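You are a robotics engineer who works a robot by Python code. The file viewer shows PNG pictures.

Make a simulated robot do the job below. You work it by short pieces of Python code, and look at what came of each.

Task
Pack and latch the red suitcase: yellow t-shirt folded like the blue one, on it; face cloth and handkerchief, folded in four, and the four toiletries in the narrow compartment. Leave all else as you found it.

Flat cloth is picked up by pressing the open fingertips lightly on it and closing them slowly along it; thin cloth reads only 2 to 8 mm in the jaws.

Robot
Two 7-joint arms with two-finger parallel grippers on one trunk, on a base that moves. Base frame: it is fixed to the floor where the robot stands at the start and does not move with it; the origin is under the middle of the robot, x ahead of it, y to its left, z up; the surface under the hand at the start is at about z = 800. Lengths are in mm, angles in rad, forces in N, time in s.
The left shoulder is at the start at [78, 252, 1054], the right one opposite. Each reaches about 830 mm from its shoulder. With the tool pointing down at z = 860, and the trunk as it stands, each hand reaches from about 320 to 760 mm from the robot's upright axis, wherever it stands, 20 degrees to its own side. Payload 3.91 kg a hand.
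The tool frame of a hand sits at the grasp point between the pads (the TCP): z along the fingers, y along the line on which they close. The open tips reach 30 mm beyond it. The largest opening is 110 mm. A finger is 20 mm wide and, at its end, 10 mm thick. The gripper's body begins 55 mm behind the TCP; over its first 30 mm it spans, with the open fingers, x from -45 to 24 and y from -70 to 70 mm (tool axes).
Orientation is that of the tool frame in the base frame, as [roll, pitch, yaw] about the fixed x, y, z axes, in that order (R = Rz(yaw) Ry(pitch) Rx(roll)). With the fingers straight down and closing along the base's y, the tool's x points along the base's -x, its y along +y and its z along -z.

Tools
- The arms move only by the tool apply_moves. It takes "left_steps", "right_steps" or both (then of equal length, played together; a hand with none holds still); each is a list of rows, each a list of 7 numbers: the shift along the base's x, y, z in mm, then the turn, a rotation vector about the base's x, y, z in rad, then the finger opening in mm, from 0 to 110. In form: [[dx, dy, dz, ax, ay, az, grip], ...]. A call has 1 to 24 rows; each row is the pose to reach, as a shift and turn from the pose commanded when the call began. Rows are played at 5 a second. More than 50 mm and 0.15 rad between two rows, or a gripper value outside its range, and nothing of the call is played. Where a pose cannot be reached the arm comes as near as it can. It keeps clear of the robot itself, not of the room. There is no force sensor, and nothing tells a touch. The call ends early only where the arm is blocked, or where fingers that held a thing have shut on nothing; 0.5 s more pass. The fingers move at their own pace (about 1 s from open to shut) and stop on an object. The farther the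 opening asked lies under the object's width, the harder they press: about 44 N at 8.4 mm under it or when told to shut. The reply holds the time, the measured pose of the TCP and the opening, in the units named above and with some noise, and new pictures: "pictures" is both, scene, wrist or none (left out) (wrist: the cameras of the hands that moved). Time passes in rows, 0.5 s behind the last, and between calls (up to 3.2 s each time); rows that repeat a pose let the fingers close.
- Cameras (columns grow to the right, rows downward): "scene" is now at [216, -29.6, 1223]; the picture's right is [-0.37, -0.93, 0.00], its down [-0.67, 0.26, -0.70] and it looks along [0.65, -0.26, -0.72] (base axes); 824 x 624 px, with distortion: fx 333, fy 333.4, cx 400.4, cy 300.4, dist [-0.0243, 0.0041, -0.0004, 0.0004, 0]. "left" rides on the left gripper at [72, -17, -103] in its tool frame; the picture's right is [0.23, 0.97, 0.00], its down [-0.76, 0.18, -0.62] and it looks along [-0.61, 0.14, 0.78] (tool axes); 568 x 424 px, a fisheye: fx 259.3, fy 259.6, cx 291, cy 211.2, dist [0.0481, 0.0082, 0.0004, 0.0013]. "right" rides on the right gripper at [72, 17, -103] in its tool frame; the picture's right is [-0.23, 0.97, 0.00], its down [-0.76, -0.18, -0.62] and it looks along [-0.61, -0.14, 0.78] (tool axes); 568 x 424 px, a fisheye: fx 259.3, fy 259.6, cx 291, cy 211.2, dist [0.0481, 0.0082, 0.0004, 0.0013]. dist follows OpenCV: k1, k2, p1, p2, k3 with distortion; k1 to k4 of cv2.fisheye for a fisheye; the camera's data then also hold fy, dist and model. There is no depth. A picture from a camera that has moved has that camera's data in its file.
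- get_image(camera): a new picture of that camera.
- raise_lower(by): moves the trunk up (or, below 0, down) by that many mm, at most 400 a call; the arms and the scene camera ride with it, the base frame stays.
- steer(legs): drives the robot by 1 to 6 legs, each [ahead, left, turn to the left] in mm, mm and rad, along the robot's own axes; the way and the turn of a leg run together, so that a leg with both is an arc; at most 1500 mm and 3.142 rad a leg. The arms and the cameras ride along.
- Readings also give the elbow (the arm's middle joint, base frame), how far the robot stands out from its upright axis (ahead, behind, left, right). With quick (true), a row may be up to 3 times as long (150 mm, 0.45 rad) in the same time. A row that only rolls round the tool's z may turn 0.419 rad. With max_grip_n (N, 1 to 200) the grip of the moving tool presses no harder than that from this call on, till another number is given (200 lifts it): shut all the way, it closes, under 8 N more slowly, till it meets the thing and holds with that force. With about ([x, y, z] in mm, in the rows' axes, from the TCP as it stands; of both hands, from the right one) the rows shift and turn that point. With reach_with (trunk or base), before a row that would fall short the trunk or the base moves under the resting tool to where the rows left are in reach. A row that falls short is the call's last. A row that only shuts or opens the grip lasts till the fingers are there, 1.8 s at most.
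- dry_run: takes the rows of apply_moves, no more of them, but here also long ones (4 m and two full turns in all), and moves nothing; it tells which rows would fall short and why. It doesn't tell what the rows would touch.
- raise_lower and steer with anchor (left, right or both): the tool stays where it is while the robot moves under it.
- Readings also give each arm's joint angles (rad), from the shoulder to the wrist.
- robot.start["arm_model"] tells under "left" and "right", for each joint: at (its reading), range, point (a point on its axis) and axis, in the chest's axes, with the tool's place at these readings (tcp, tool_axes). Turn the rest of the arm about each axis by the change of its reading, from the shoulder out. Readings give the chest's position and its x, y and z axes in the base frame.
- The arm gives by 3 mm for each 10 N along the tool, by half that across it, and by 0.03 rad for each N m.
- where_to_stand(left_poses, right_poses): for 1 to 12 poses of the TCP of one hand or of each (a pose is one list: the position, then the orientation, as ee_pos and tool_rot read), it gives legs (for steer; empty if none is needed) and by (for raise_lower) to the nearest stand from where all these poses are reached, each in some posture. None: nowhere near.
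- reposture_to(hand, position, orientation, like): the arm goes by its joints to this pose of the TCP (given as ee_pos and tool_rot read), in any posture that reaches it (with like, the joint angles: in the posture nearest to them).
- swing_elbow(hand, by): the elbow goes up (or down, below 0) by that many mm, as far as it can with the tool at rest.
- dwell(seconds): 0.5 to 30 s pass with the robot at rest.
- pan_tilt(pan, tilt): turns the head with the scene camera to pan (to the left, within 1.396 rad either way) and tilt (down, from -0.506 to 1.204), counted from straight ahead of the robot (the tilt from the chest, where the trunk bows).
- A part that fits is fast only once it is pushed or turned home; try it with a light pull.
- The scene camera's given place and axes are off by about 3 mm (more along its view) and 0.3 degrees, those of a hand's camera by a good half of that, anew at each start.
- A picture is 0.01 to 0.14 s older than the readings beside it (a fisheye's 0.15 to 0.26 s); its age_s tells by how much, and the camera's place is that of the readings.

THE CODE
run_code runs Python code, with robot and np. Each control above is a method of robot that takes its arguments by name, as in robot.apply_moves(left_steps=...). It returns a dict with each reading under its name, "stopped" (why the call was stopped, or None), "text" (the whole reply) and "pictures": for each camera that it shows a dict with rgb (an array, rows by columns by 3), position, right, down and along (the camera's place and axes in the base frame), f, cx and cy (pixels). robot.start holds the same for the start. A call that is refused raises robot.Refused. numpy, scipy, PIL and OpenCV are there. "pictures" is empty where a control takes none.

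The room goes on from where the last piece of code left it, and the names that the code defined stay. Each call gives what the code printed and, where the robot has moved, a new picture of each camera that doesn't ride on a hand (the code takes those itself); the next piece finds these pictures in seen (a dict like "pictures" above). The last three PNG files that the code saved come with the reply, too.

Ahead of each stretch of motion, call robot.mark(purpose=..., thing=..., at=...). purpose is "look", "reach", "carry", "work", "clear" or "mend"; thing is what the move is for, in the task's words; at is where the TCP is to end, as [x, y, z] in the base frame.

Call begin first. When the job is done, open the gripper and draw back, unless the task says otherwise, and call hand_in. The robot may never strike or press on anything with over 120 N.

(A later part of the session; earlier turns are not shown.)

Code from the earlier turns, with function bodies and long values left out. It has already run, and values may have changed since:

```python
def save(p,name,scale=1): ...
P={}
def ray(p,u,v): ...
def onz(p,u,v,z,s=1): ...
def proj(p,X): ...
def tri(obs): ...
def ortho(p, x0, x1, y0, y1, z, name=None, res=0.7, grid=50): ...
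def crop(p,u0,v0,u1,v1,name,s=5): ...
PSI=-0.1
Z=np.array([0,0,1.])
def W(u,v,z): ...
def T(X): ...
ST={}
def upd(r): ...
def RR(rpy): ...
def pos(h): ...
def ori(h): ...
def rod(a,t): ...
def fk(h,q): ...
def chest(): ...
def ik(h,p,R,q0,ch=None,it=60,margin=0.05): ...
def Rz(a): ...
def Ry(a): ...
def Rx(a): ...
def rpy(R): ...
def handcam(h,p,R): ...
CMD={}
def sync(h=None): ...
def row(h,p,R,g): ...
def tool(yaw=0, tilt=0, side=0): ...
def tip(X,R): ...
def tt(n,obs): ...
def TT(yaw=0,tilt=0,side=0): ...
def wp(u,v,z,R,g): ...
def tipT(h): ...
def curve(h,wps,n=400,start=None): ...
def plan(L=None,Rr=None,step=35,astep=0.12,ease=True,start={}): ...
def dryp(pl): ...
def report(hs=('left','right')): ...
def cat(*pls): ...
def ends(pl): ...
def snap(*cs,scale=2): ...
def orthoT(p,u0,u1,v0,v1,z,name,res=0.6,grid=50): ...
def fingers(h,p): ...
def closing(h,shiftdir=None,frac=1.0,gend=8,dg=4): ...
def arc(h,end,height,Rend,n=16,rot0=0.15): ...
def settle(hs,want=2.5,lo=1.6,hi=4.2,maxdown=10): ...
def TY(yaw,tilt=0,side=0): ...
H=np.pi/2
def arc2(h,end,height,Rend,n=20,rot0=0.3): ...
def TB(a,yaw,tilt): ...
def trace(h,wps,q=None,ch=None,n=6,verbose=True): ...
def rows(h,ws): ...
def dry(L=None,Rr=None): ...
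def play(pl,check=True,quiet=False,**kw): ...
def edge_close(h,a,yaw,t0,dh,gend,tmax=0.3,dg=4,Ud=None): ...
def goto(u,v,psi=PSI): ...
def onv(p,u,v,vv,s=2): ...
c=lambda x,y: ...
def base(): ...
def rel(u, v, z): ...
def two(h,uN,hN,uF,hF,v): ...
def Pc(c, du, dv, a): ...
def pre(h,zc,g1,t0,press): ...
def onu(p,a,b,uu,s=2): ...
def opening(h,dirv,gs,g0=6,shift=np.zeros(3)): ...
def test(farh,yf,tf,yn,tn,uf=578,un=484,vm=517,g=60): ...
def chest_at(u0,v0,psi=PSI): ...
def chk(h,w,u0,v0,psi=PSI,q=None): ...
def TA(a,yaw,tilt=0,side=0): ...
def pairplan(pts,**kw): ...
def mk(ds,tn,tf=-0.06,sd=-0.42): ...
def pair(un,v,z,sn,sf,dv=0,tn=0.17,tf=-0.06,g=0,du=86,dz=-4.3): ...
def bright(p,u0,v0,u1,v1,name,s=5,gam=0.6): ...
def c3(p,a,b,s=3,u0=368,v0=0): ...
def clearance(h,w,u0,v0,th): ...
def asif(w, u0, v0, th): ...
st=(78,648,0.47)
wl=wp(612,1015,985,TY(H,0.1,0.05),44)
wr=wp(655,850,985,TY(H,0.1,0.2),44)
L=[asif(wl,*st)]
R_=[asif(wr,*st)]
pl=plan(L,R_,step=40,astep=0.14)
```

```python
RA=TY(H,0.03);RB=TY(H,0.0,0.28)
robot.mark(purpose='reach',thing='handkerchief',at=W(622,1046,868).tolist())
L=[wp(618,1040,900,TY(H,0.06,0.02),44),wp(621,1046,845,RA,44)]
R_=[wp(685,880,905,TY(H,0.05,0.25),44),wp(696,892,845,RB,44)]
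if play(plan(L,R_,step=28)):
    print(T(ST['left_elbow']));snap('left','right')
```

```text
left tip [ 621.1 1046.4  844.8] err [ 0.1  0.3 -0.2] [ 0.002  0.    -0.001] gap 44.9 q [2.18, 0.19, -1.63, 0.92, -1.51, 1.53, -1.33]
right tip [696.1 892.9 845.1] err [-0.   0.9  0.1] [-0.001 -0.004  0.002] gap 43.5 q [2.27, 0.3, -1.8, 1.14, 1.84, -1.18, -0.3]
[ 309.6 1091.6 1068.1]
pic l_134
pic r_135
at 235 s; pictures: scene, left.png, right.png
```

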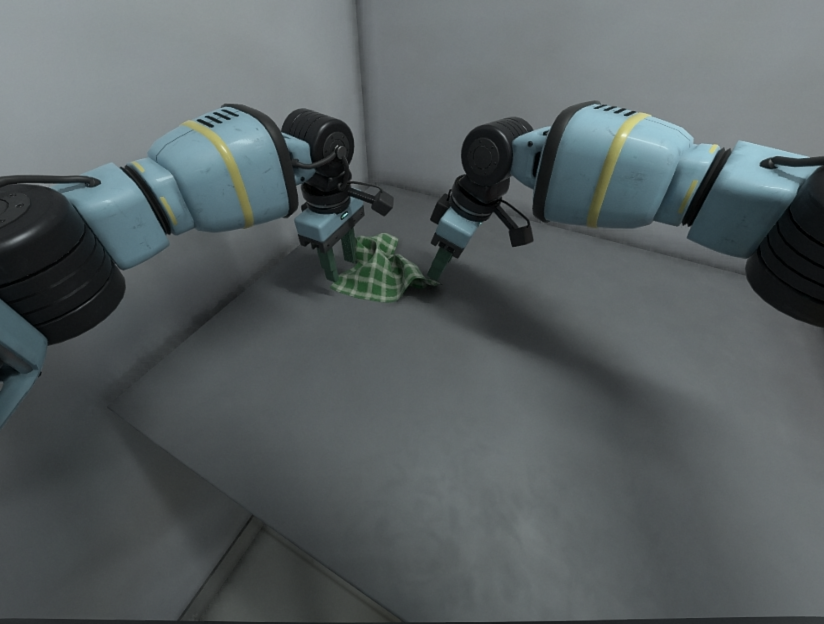

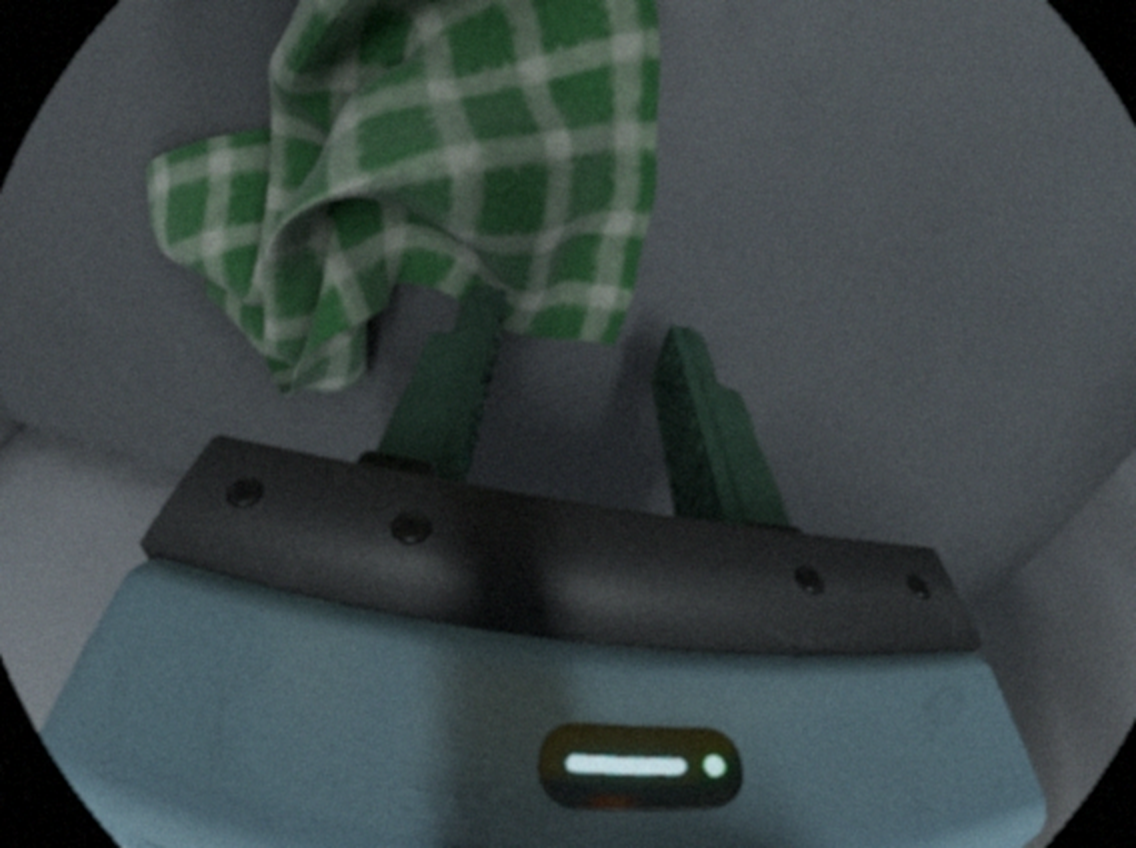

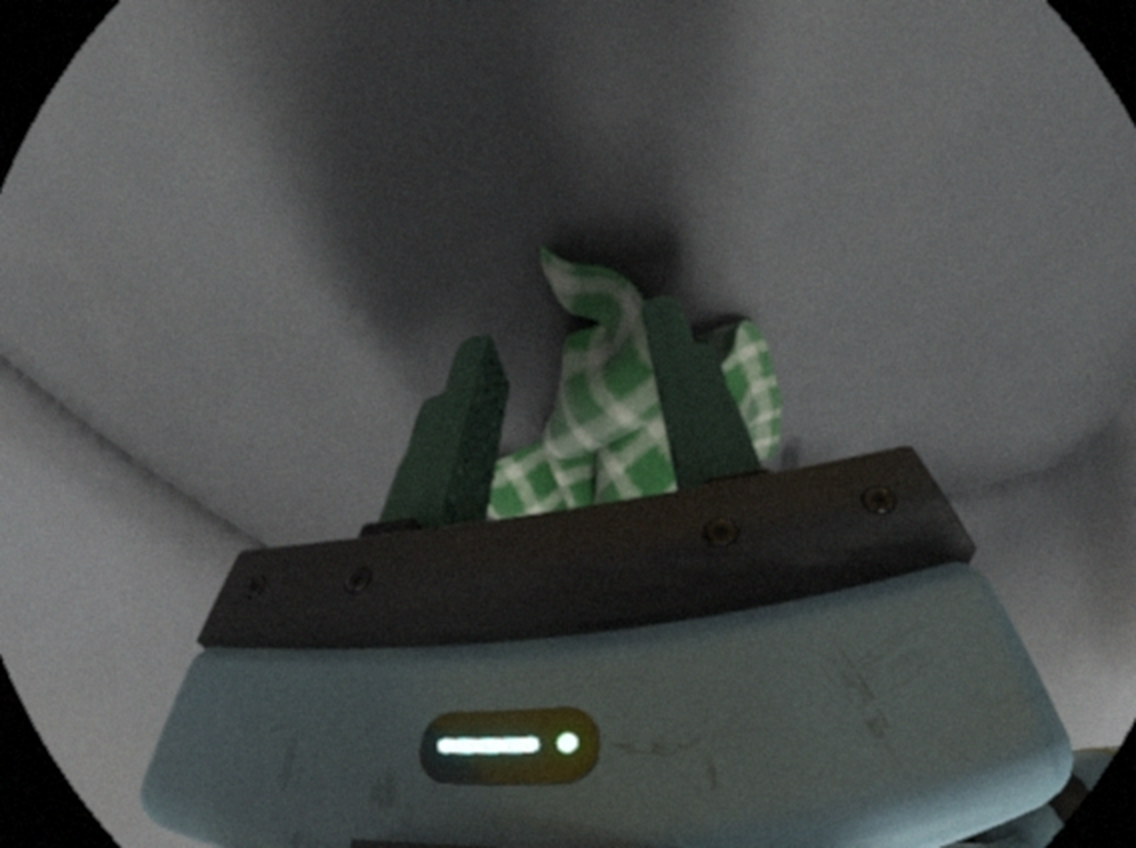

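```python
bright(P['r'],250,105,400,265,'a.png',7,0.7)
bright(P['r_132'],240,85,350,175,'b.png',10,0.7)
bright(P['s_133'],390,255,450,305,'c.png',16,0.7)
tt('Btip',[(P['r'],541,248,2),(P['r_132'],521,206,2),(P['s_133'],879,567,2)])
tt('Btip r only',[(P['r'],541,248,2),(P['r_132'],521,206,2)])
tt('A',[(P['l'],617,345,2),(P['l_131'],600,262,2)])
for n,(a,b) in [('A',(617,345)),('edge1',(632,298)),('edge2',(648,225)),('side1',(505,332)),('side2',(440,292))]: print(n,T(onz(P['l'],a,b,806,2)))
```

```text
Btip [708.3 891.6 802. ] [3.0, 0.3, 3.2]
Btip r only [709.5 894.2 794.2] [1.2, 1.2]
A [ 603.1 1065.1  808. ] [1.0, 1.0]
A [ 603.3 1067.1  806. ]
edge1 [ 603.2 1046.9  806. ]
edge2 [ 605.4 1019.3  806. ]
side1 [ 645.8 1071.7  806. ]
side2 [ 672.1 1060.5  806. ]
at 235 s; pictures: a.png, b.png, c.png
```

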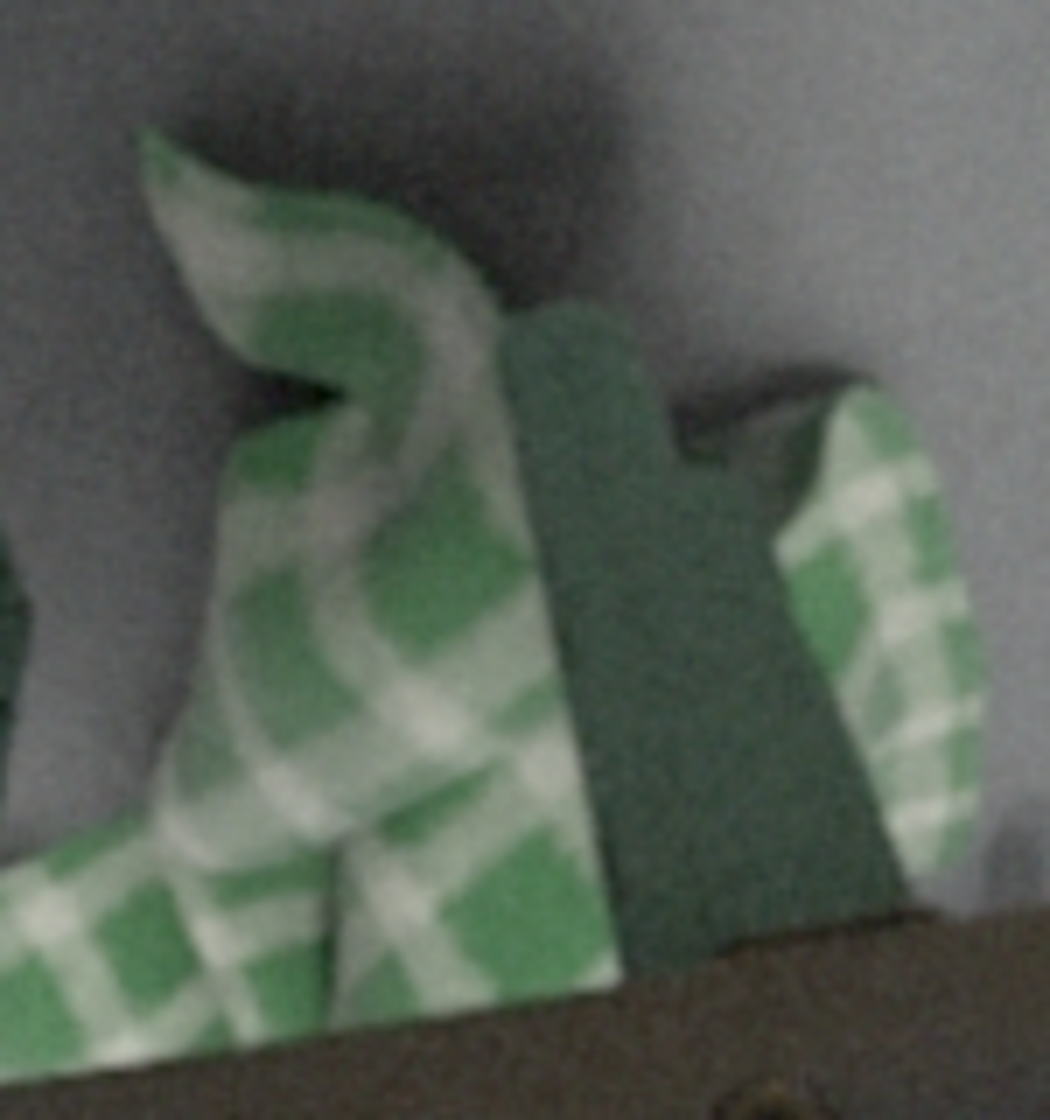

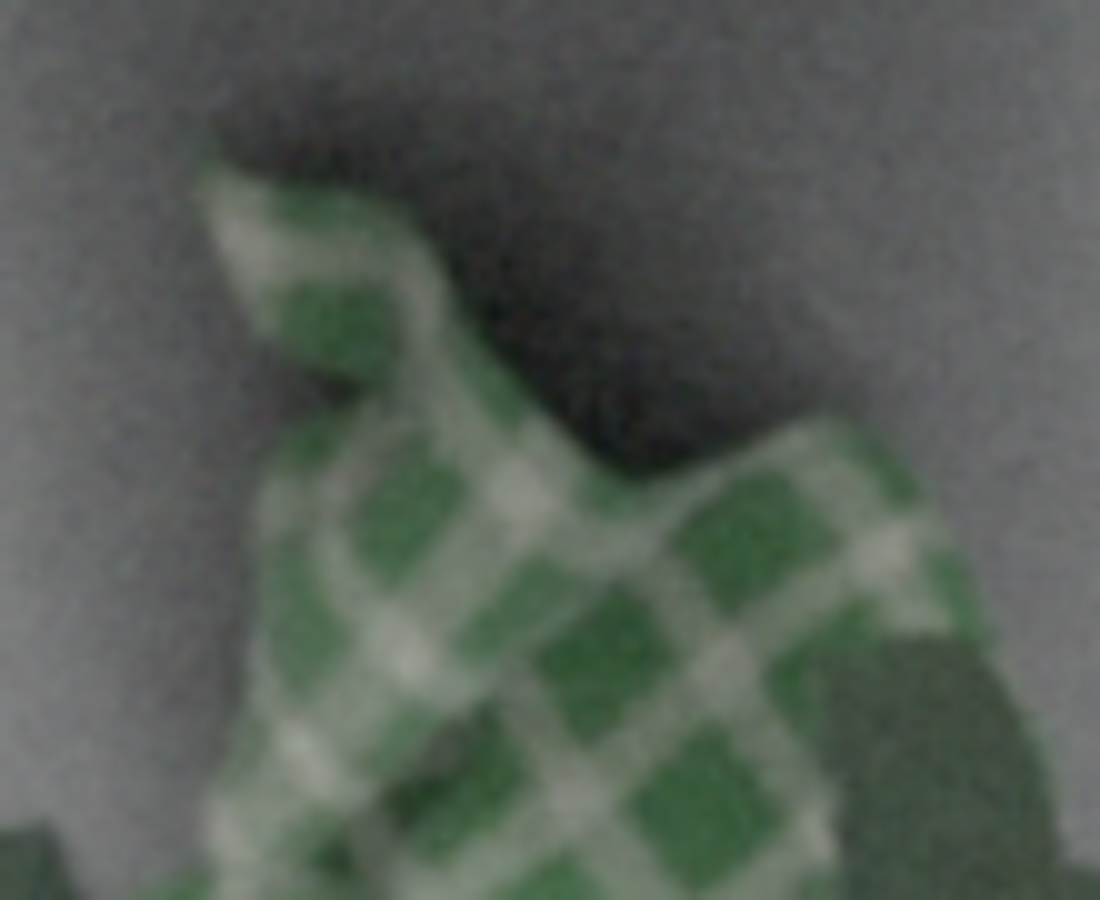

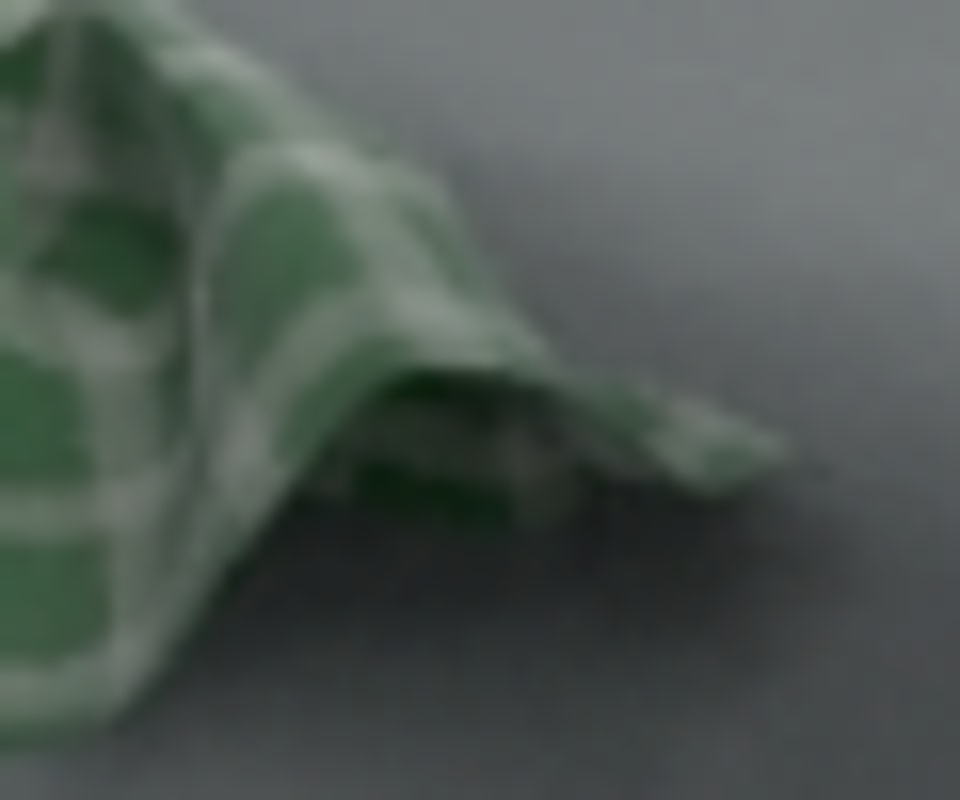

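```python
def cs(a,b): return c3(P['s_133'],a,b,16,390,255)
def cr(a,b): return c3(P['r'],a,b,7,250,105)
def cr0(a,b): return c3(P['r_132'],a,b,10,240,85)
tt('tip',[cs(800,455),cr(145,128),cr0(205,150)])
tt('near edge bend',[cs(700,490),cr(400,205),cr0(390,195)])
tt('near edge bend',[cs(580,420),cr(490,300),cr0(460,290)])
tt('far edge',[cs(660,385),cr(235,350),cr0(265,335)])
tt('notch',[cs(560,370),cr(340,395),cr0(375,390)])
tt('arch',[cs(420,368),cr0(540,410)])
for a,b in((540,525),(580,490),(360,505)):
    o=cs(a,b);print('lower layer',T(onz(o[0],o[1],o[2],802)))
```

```text
tip [707.6 889.3 803. ] [4.8, 2.3, 2.6]
near edge bend [683.9 893.5 816.6] [3.6, 1.2, 2.4]
near edge bend [677.8 904.5 823.8] [6.5, 3.8, 2.8]
far edge [703.9 909.  813.1] [0.5, 0.6, 0.7]
notch [693.3 916.7 817.7] [2.6, 2.3, 1.6]
arch [670.9 921.1 832. ] [5.4, 5.4]
lower layer [687.4 916.5 802. ]
lower layer [694.9 914.8 802. ]
lower layer [681.  936.4 802. ]
at 235 s; pictures: none, as the robot has not moved
```

```python
RA=TY(H,0.035);RB=TY(H,0.0,0.6)
robot.mark(purpose='reach',thing='handkerchief',at=W(619,1049,835).tolist())
L=[wp(620,1048,825,RA,44),wp(619,1049,810,RA,44),wp(619,1049,806,RA,44)]
R_=[wp(694,890,832,TY(H,0,0.5),52),wp(694,902,813,RB,52),wp(694,907,806,RB,52)]
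if play(plan(L,R_,step=12,astep=0.1)):
    print(T(ST['left_elbow']));snap('left','right')
```

```text
left tip [ 618.9 1050.1  806. ] err [0.1 1.  0. ] [ 0.003  0.005 -0.001] gap 44.9 q [2.13, 0.2, -1.65, 0.92, -1.54, 1.47, -1.33]
right tip [693.8 907.6 806.2] err [-0.3  0.6  0.2] [-0.001 -0.001  0.001] gap 52.5 q [2.11, 0.46, -1.72, 1.31, 1.76, -0.82, -0.32]
[ 308.5 1094.3 1048.1]
pic l_136
pic r_137
at 237 s; pictures: scene, left.png, right.png
```

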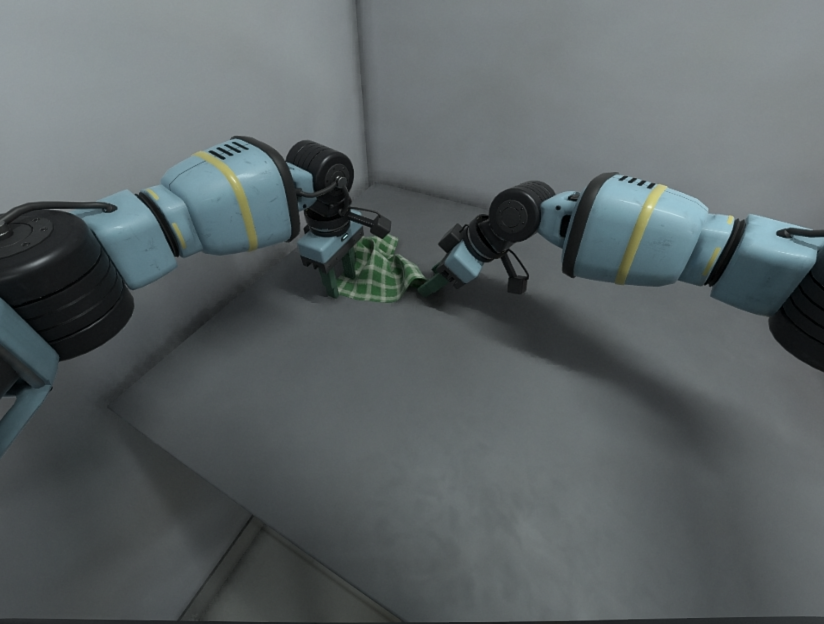

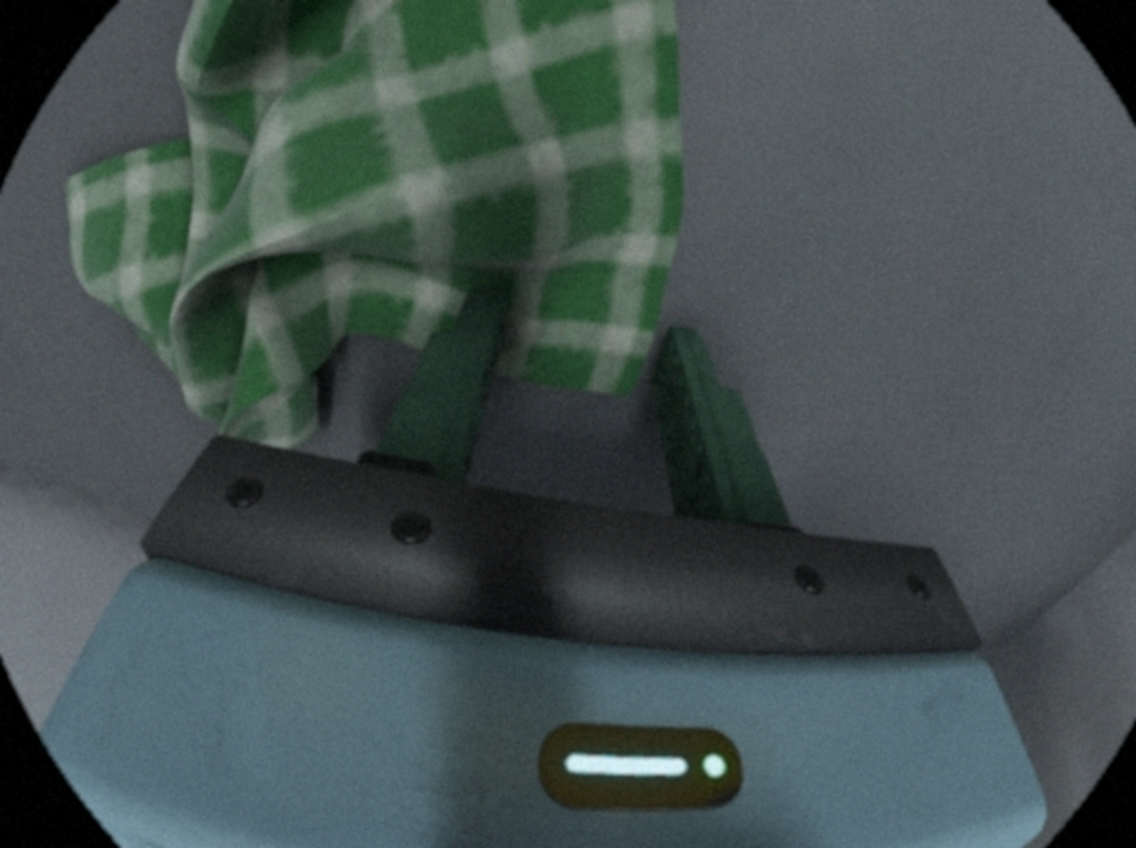

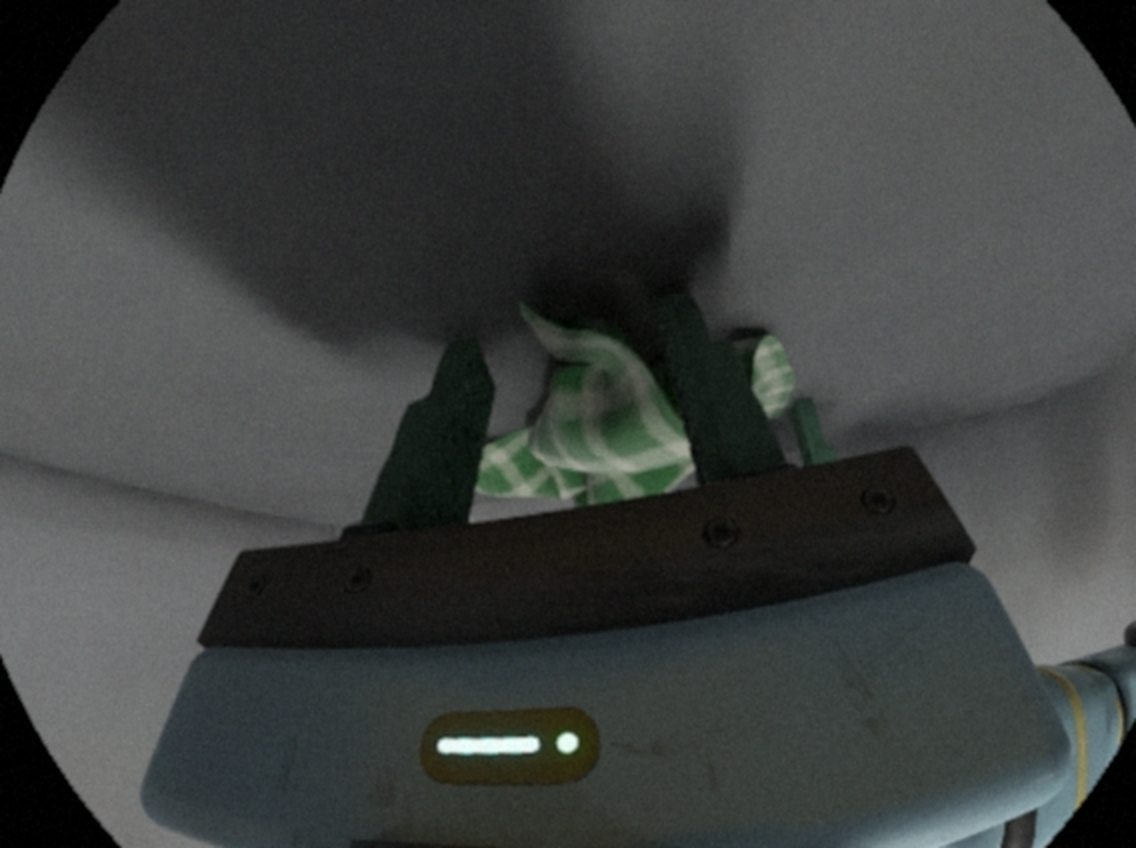

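```python
def intool(h,X): return (ori(h).T@(np.asarray(X)-pos(h))-[0,0,30]).round(1)
X,e=tri([(P['r'],520,302,2),(P['r_135'],541,248,2),(P['r_132'],521,206,2)]);print('tip',T(X),e,intool('right',X))
X,e=tri([(P['r'],600,333,2),(P['r_135'],614,269,2),(P['r_132'],558,209,2)]);print('near edge',T(X),e,intool('right',X))
X,e=tri([(P['r'],555,357,2),(P['r_135'],567,310,2),(P['r_132'],533,237,2)]);print('far edge',T(X),e,intool('right',X))
settle(['left'],want=2.8,lo=2.2)
settle(['right'],want=1.2,lo=0.7,hi=2.5,maxdown=4)
snap('left','right')
```

```text
tip [707.9 891.2 799.7] [0.8, 1.3, 1.5] [ 17.2 -14.1  -3.9]
near edge [684.9 893.7 813.1] [2.2, 1.7, 1.3] [  7.6   8.9 -13.5]
far edge [704.  911.4 809.2] [1.1, 0.8, 1.3] [ -4.8 -10.3  -0.3]
left tip [ 619.  1050.1  804.8] err [0.2 1.1 1.8] [ 0.003  0.005 -0.001] gap 44.9 q [2.12, 0.2, -1.65, 0.92, -1.54, 1.47, -1.33]
left tip [ 619.1 1050.1  804.7] err [0.3 1.1 2.7] [0.003 0.007 0.001] gap 44.9 q [2.12, 0.2, -1.65, 0.91, -1.54, 1.47, -1.33]
right tip [694.1 907.4 803. ] err [0.1 0.4 0. ] [-0.001 -0.001 -0.   ] gap 52.5 q [2.1, 0.46, -1.72, 1.31, 1.76, -0.82, -0.33]
right tip [693.6 907.1 801.6] err [-0.4  0.1  1.6] [-0.    -0.001  0.002] gap 52.5 q [2.1, 0.46, -1.72, 1.31, 1.76, -0.82, -0.33]
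pic l_138
pic r_139
at 239 s; pictures: scene, left.png, right.png
```

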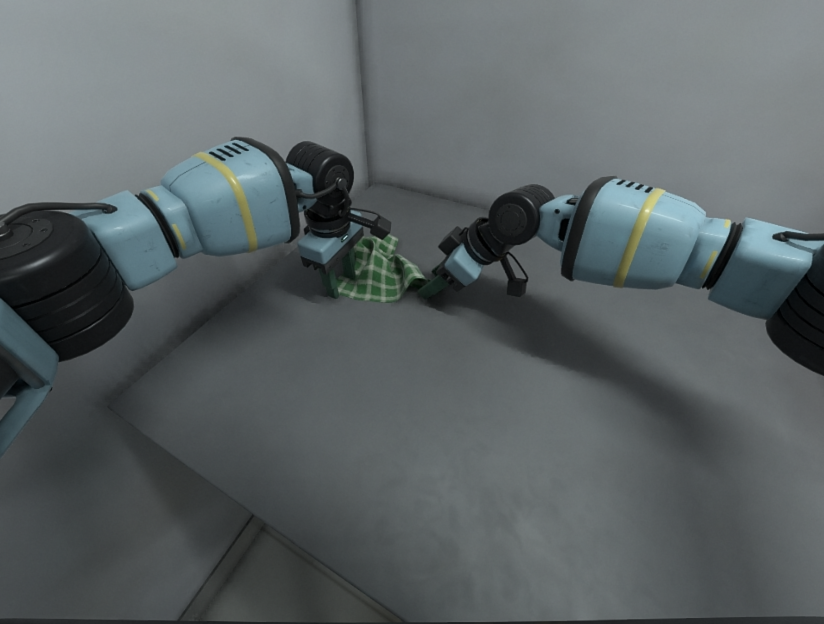

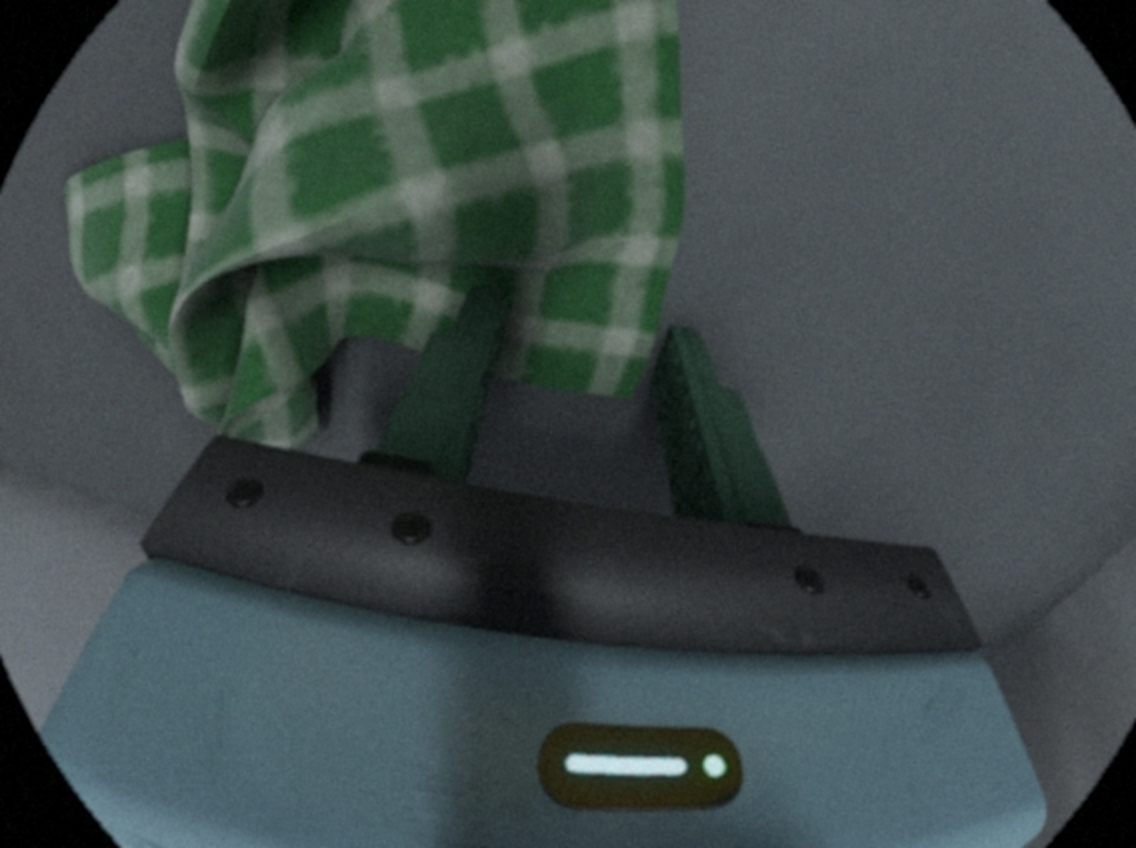

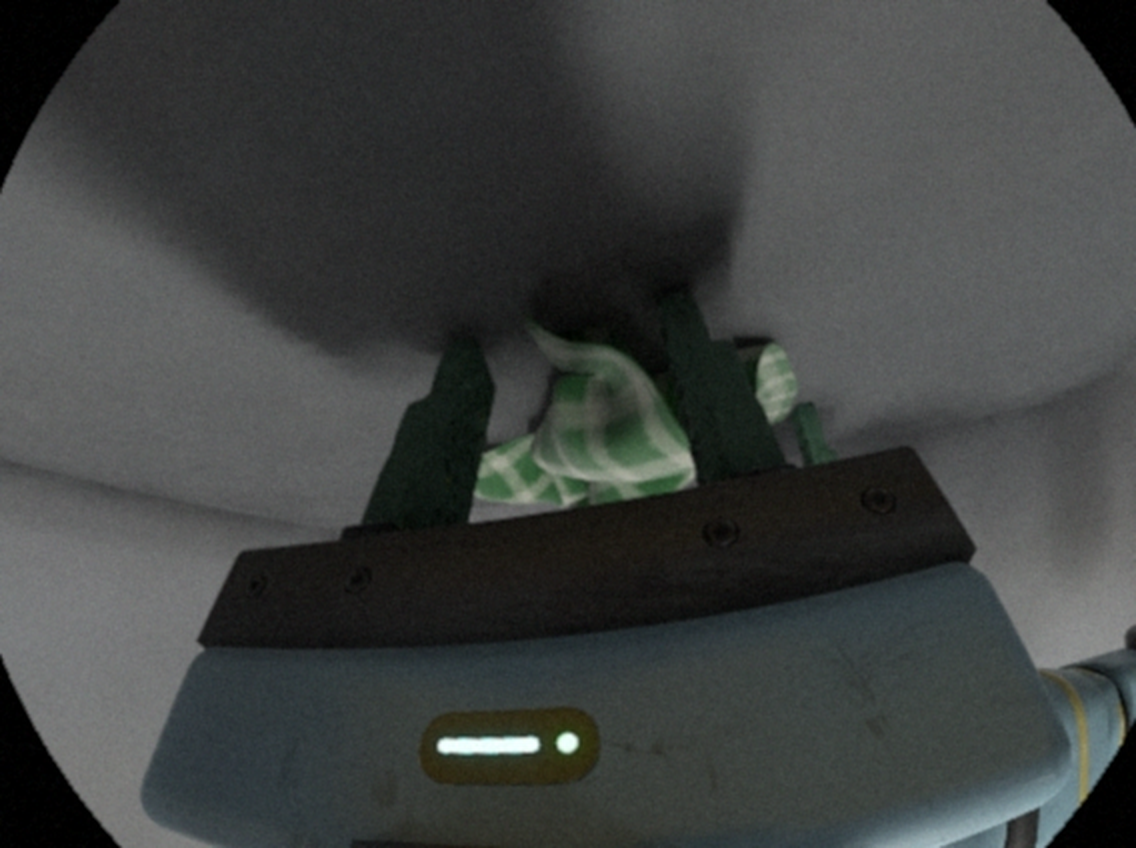

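```python
robot.mark(purpose='work',thing='handkerchief',at=W(638,1049,834).tolist())
Lr=edge_close('left',0,H,0.035,1.2,4,tmax=0.07)
p,R,g=CMD['right'];n=len(Lr)
Rr=[(p+0.8*Z,R,float(max(0,g-(i+1)*g/(n-2)))) for i in range(n)]
play({'left':Lr,'right':Rr},check=False)
snap('left','right')
```

```text
left tip [ 638.7 1049.3  804.6] err [-0.5  0.2  1.9] [ 0.003 -0.005  0.003] gap 2.1 q [2.12, 0.15, -1.64, 0.83, -1.56, 1.43, -1.37]
right tip [693.5 906.9 801.5] err [-0.5 -0.1  0.7] [-0.001  0.     0.001] gap 8.8 q [2.09, 0.46, -1.72, 1.31, 1.76, -0.82, -0.33]
pic l_140
pic r_141
at 242 s; pictures: scene, left.png, right.png
```

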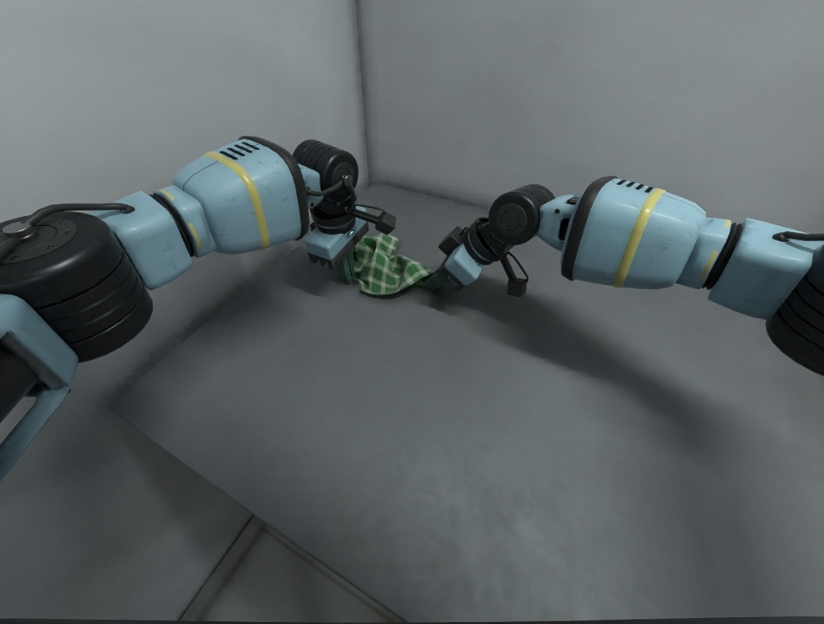

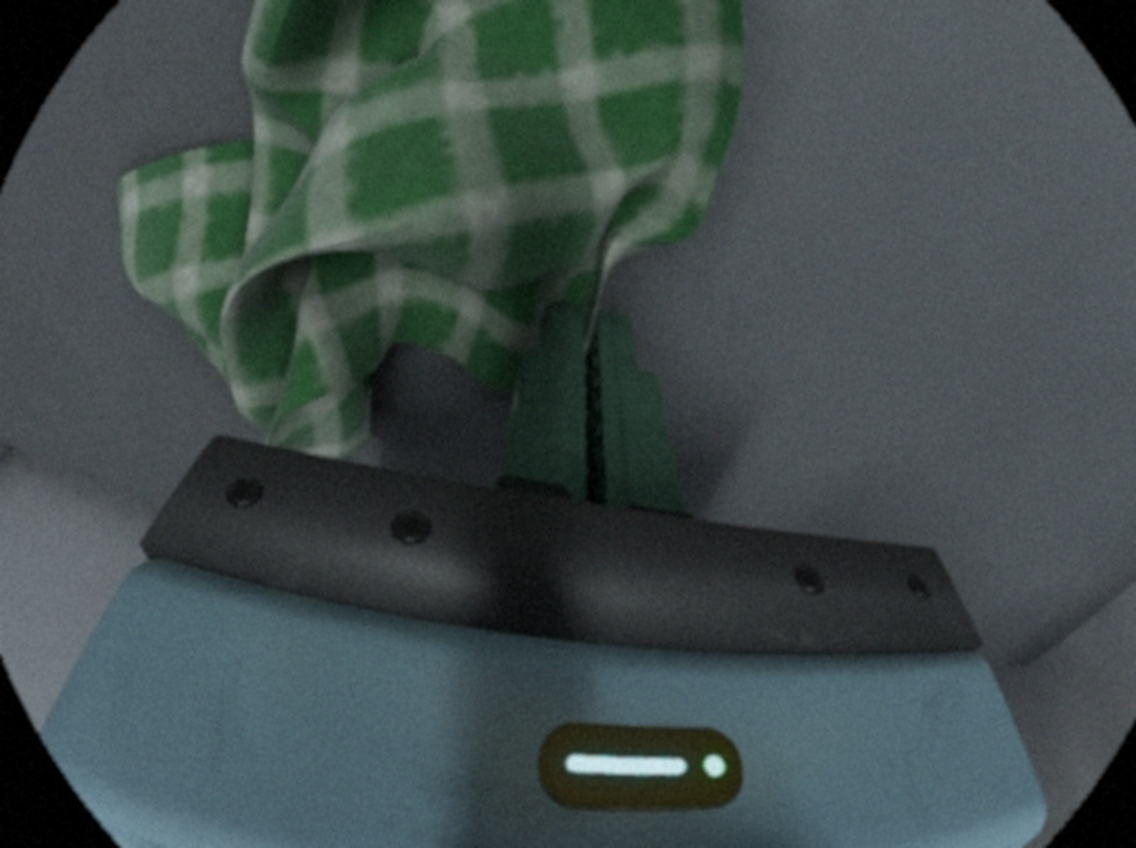

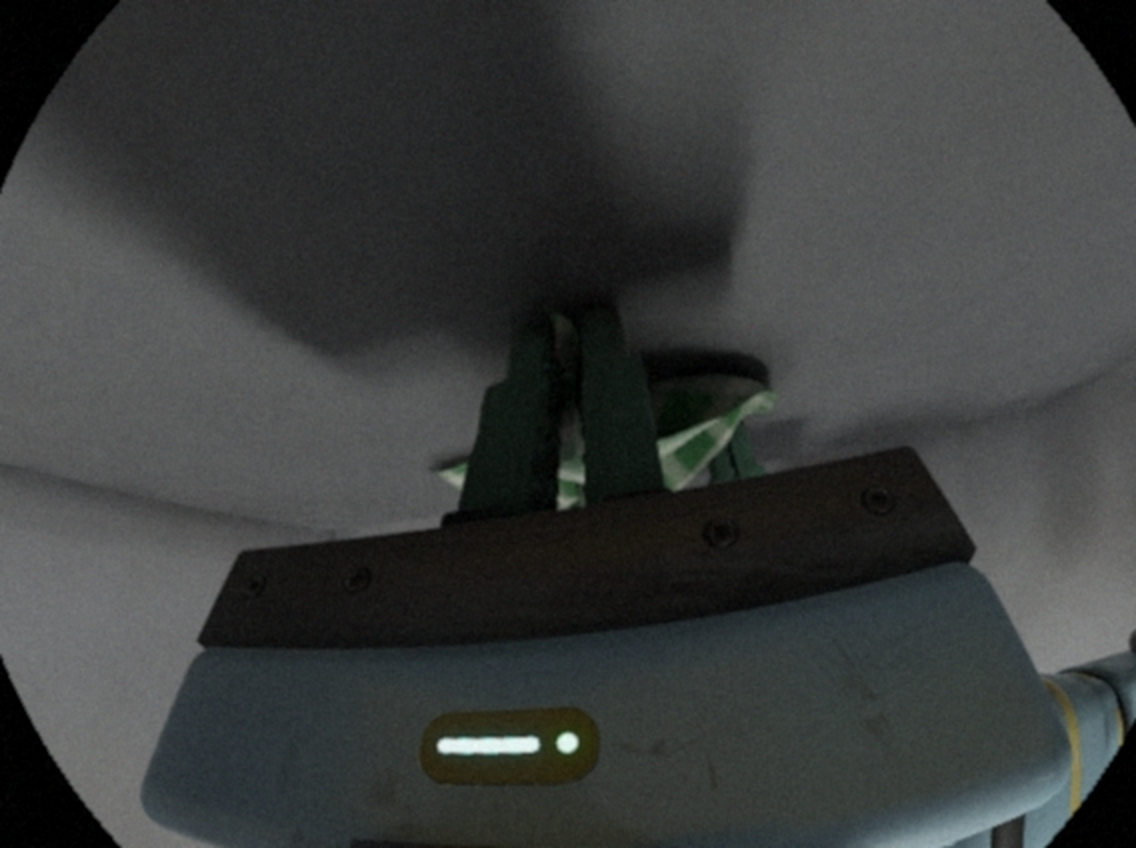

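```python
def rel(a,l):
    x,y,th=ST['robot x, y, heading'];return T([x+a*np.cos(th)-l*np.sin(th),y+a*np.sin(th)+l*np.cos(th),0])[:2]
thr=ST['robot x, y, heading'][2]-PSI
robot.mark(purpose='work',thing='handkerchief',at=W(*rel(570,85),1100).tolist())
L=[wp(634,1046,850,TA(0.1,H,0.03),0),wp(*rel(630,95),950,TA(0.3,H,0),0),wp(*rel(570,85),1070,TA(thr,H,0),0)]
R_=[wp(690,895,848,TA(0.1,H,0,0.5),0),wp(*rel(636,-88),950,TA(0.3,H,0,0.2),0),wp(*rel(570,-118),1070,TA(thr,H,0,0),0)]
pl=plan(L,R_,step=26)
for i in (3,7,len(pl['left'])-1): print(clearance('left',pl['left'][i],*base(),thr))
if play(pl):
    print(T(ST['left_elbow']));snap('left','right','scene')
```

```text
([2.23, 0.16, -1.58, 0.88, -1.52, 1.62, -1.15], np.float64(0.0), 'elbow', [313.0, 1083.0, 1085.0])
([2.37, 0.24, -1.52, 1.08, -1.42, 1.77, -0.85], np.float64(0.1), 'elbow', [292.0, 1101.0, 1131.0])
([2.51, 0.25, -1.44, 1.15, -1.32, 1.91, -0.6], np.float64(0.2), 'elbow', [277.0, 1096.0, 1179.0])
left tip [ 543.   985.8 1069.9] err [-0.3 -0.1 -0.1] [ 0.003 -0.003 -0.001] gap 2.1 q [2.55, 0.25, -1.5, 1.15, -1.27, 1.88, -0.61]
right tip [ 636.6  805.8 1069.7] err [-0.2  0.3 -0.3] [-0.003 -0.005 -0.001] gap 2.1 q [2.66, 0.33, -1.69, 1.21, 2.0, -1.79, -0.68]
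[ 273.2 1095.9 1186.9]
pic l_142
pic r_143
pic s_144
at 248 s; pictures: scene, left.png, right.png, scene.png
```

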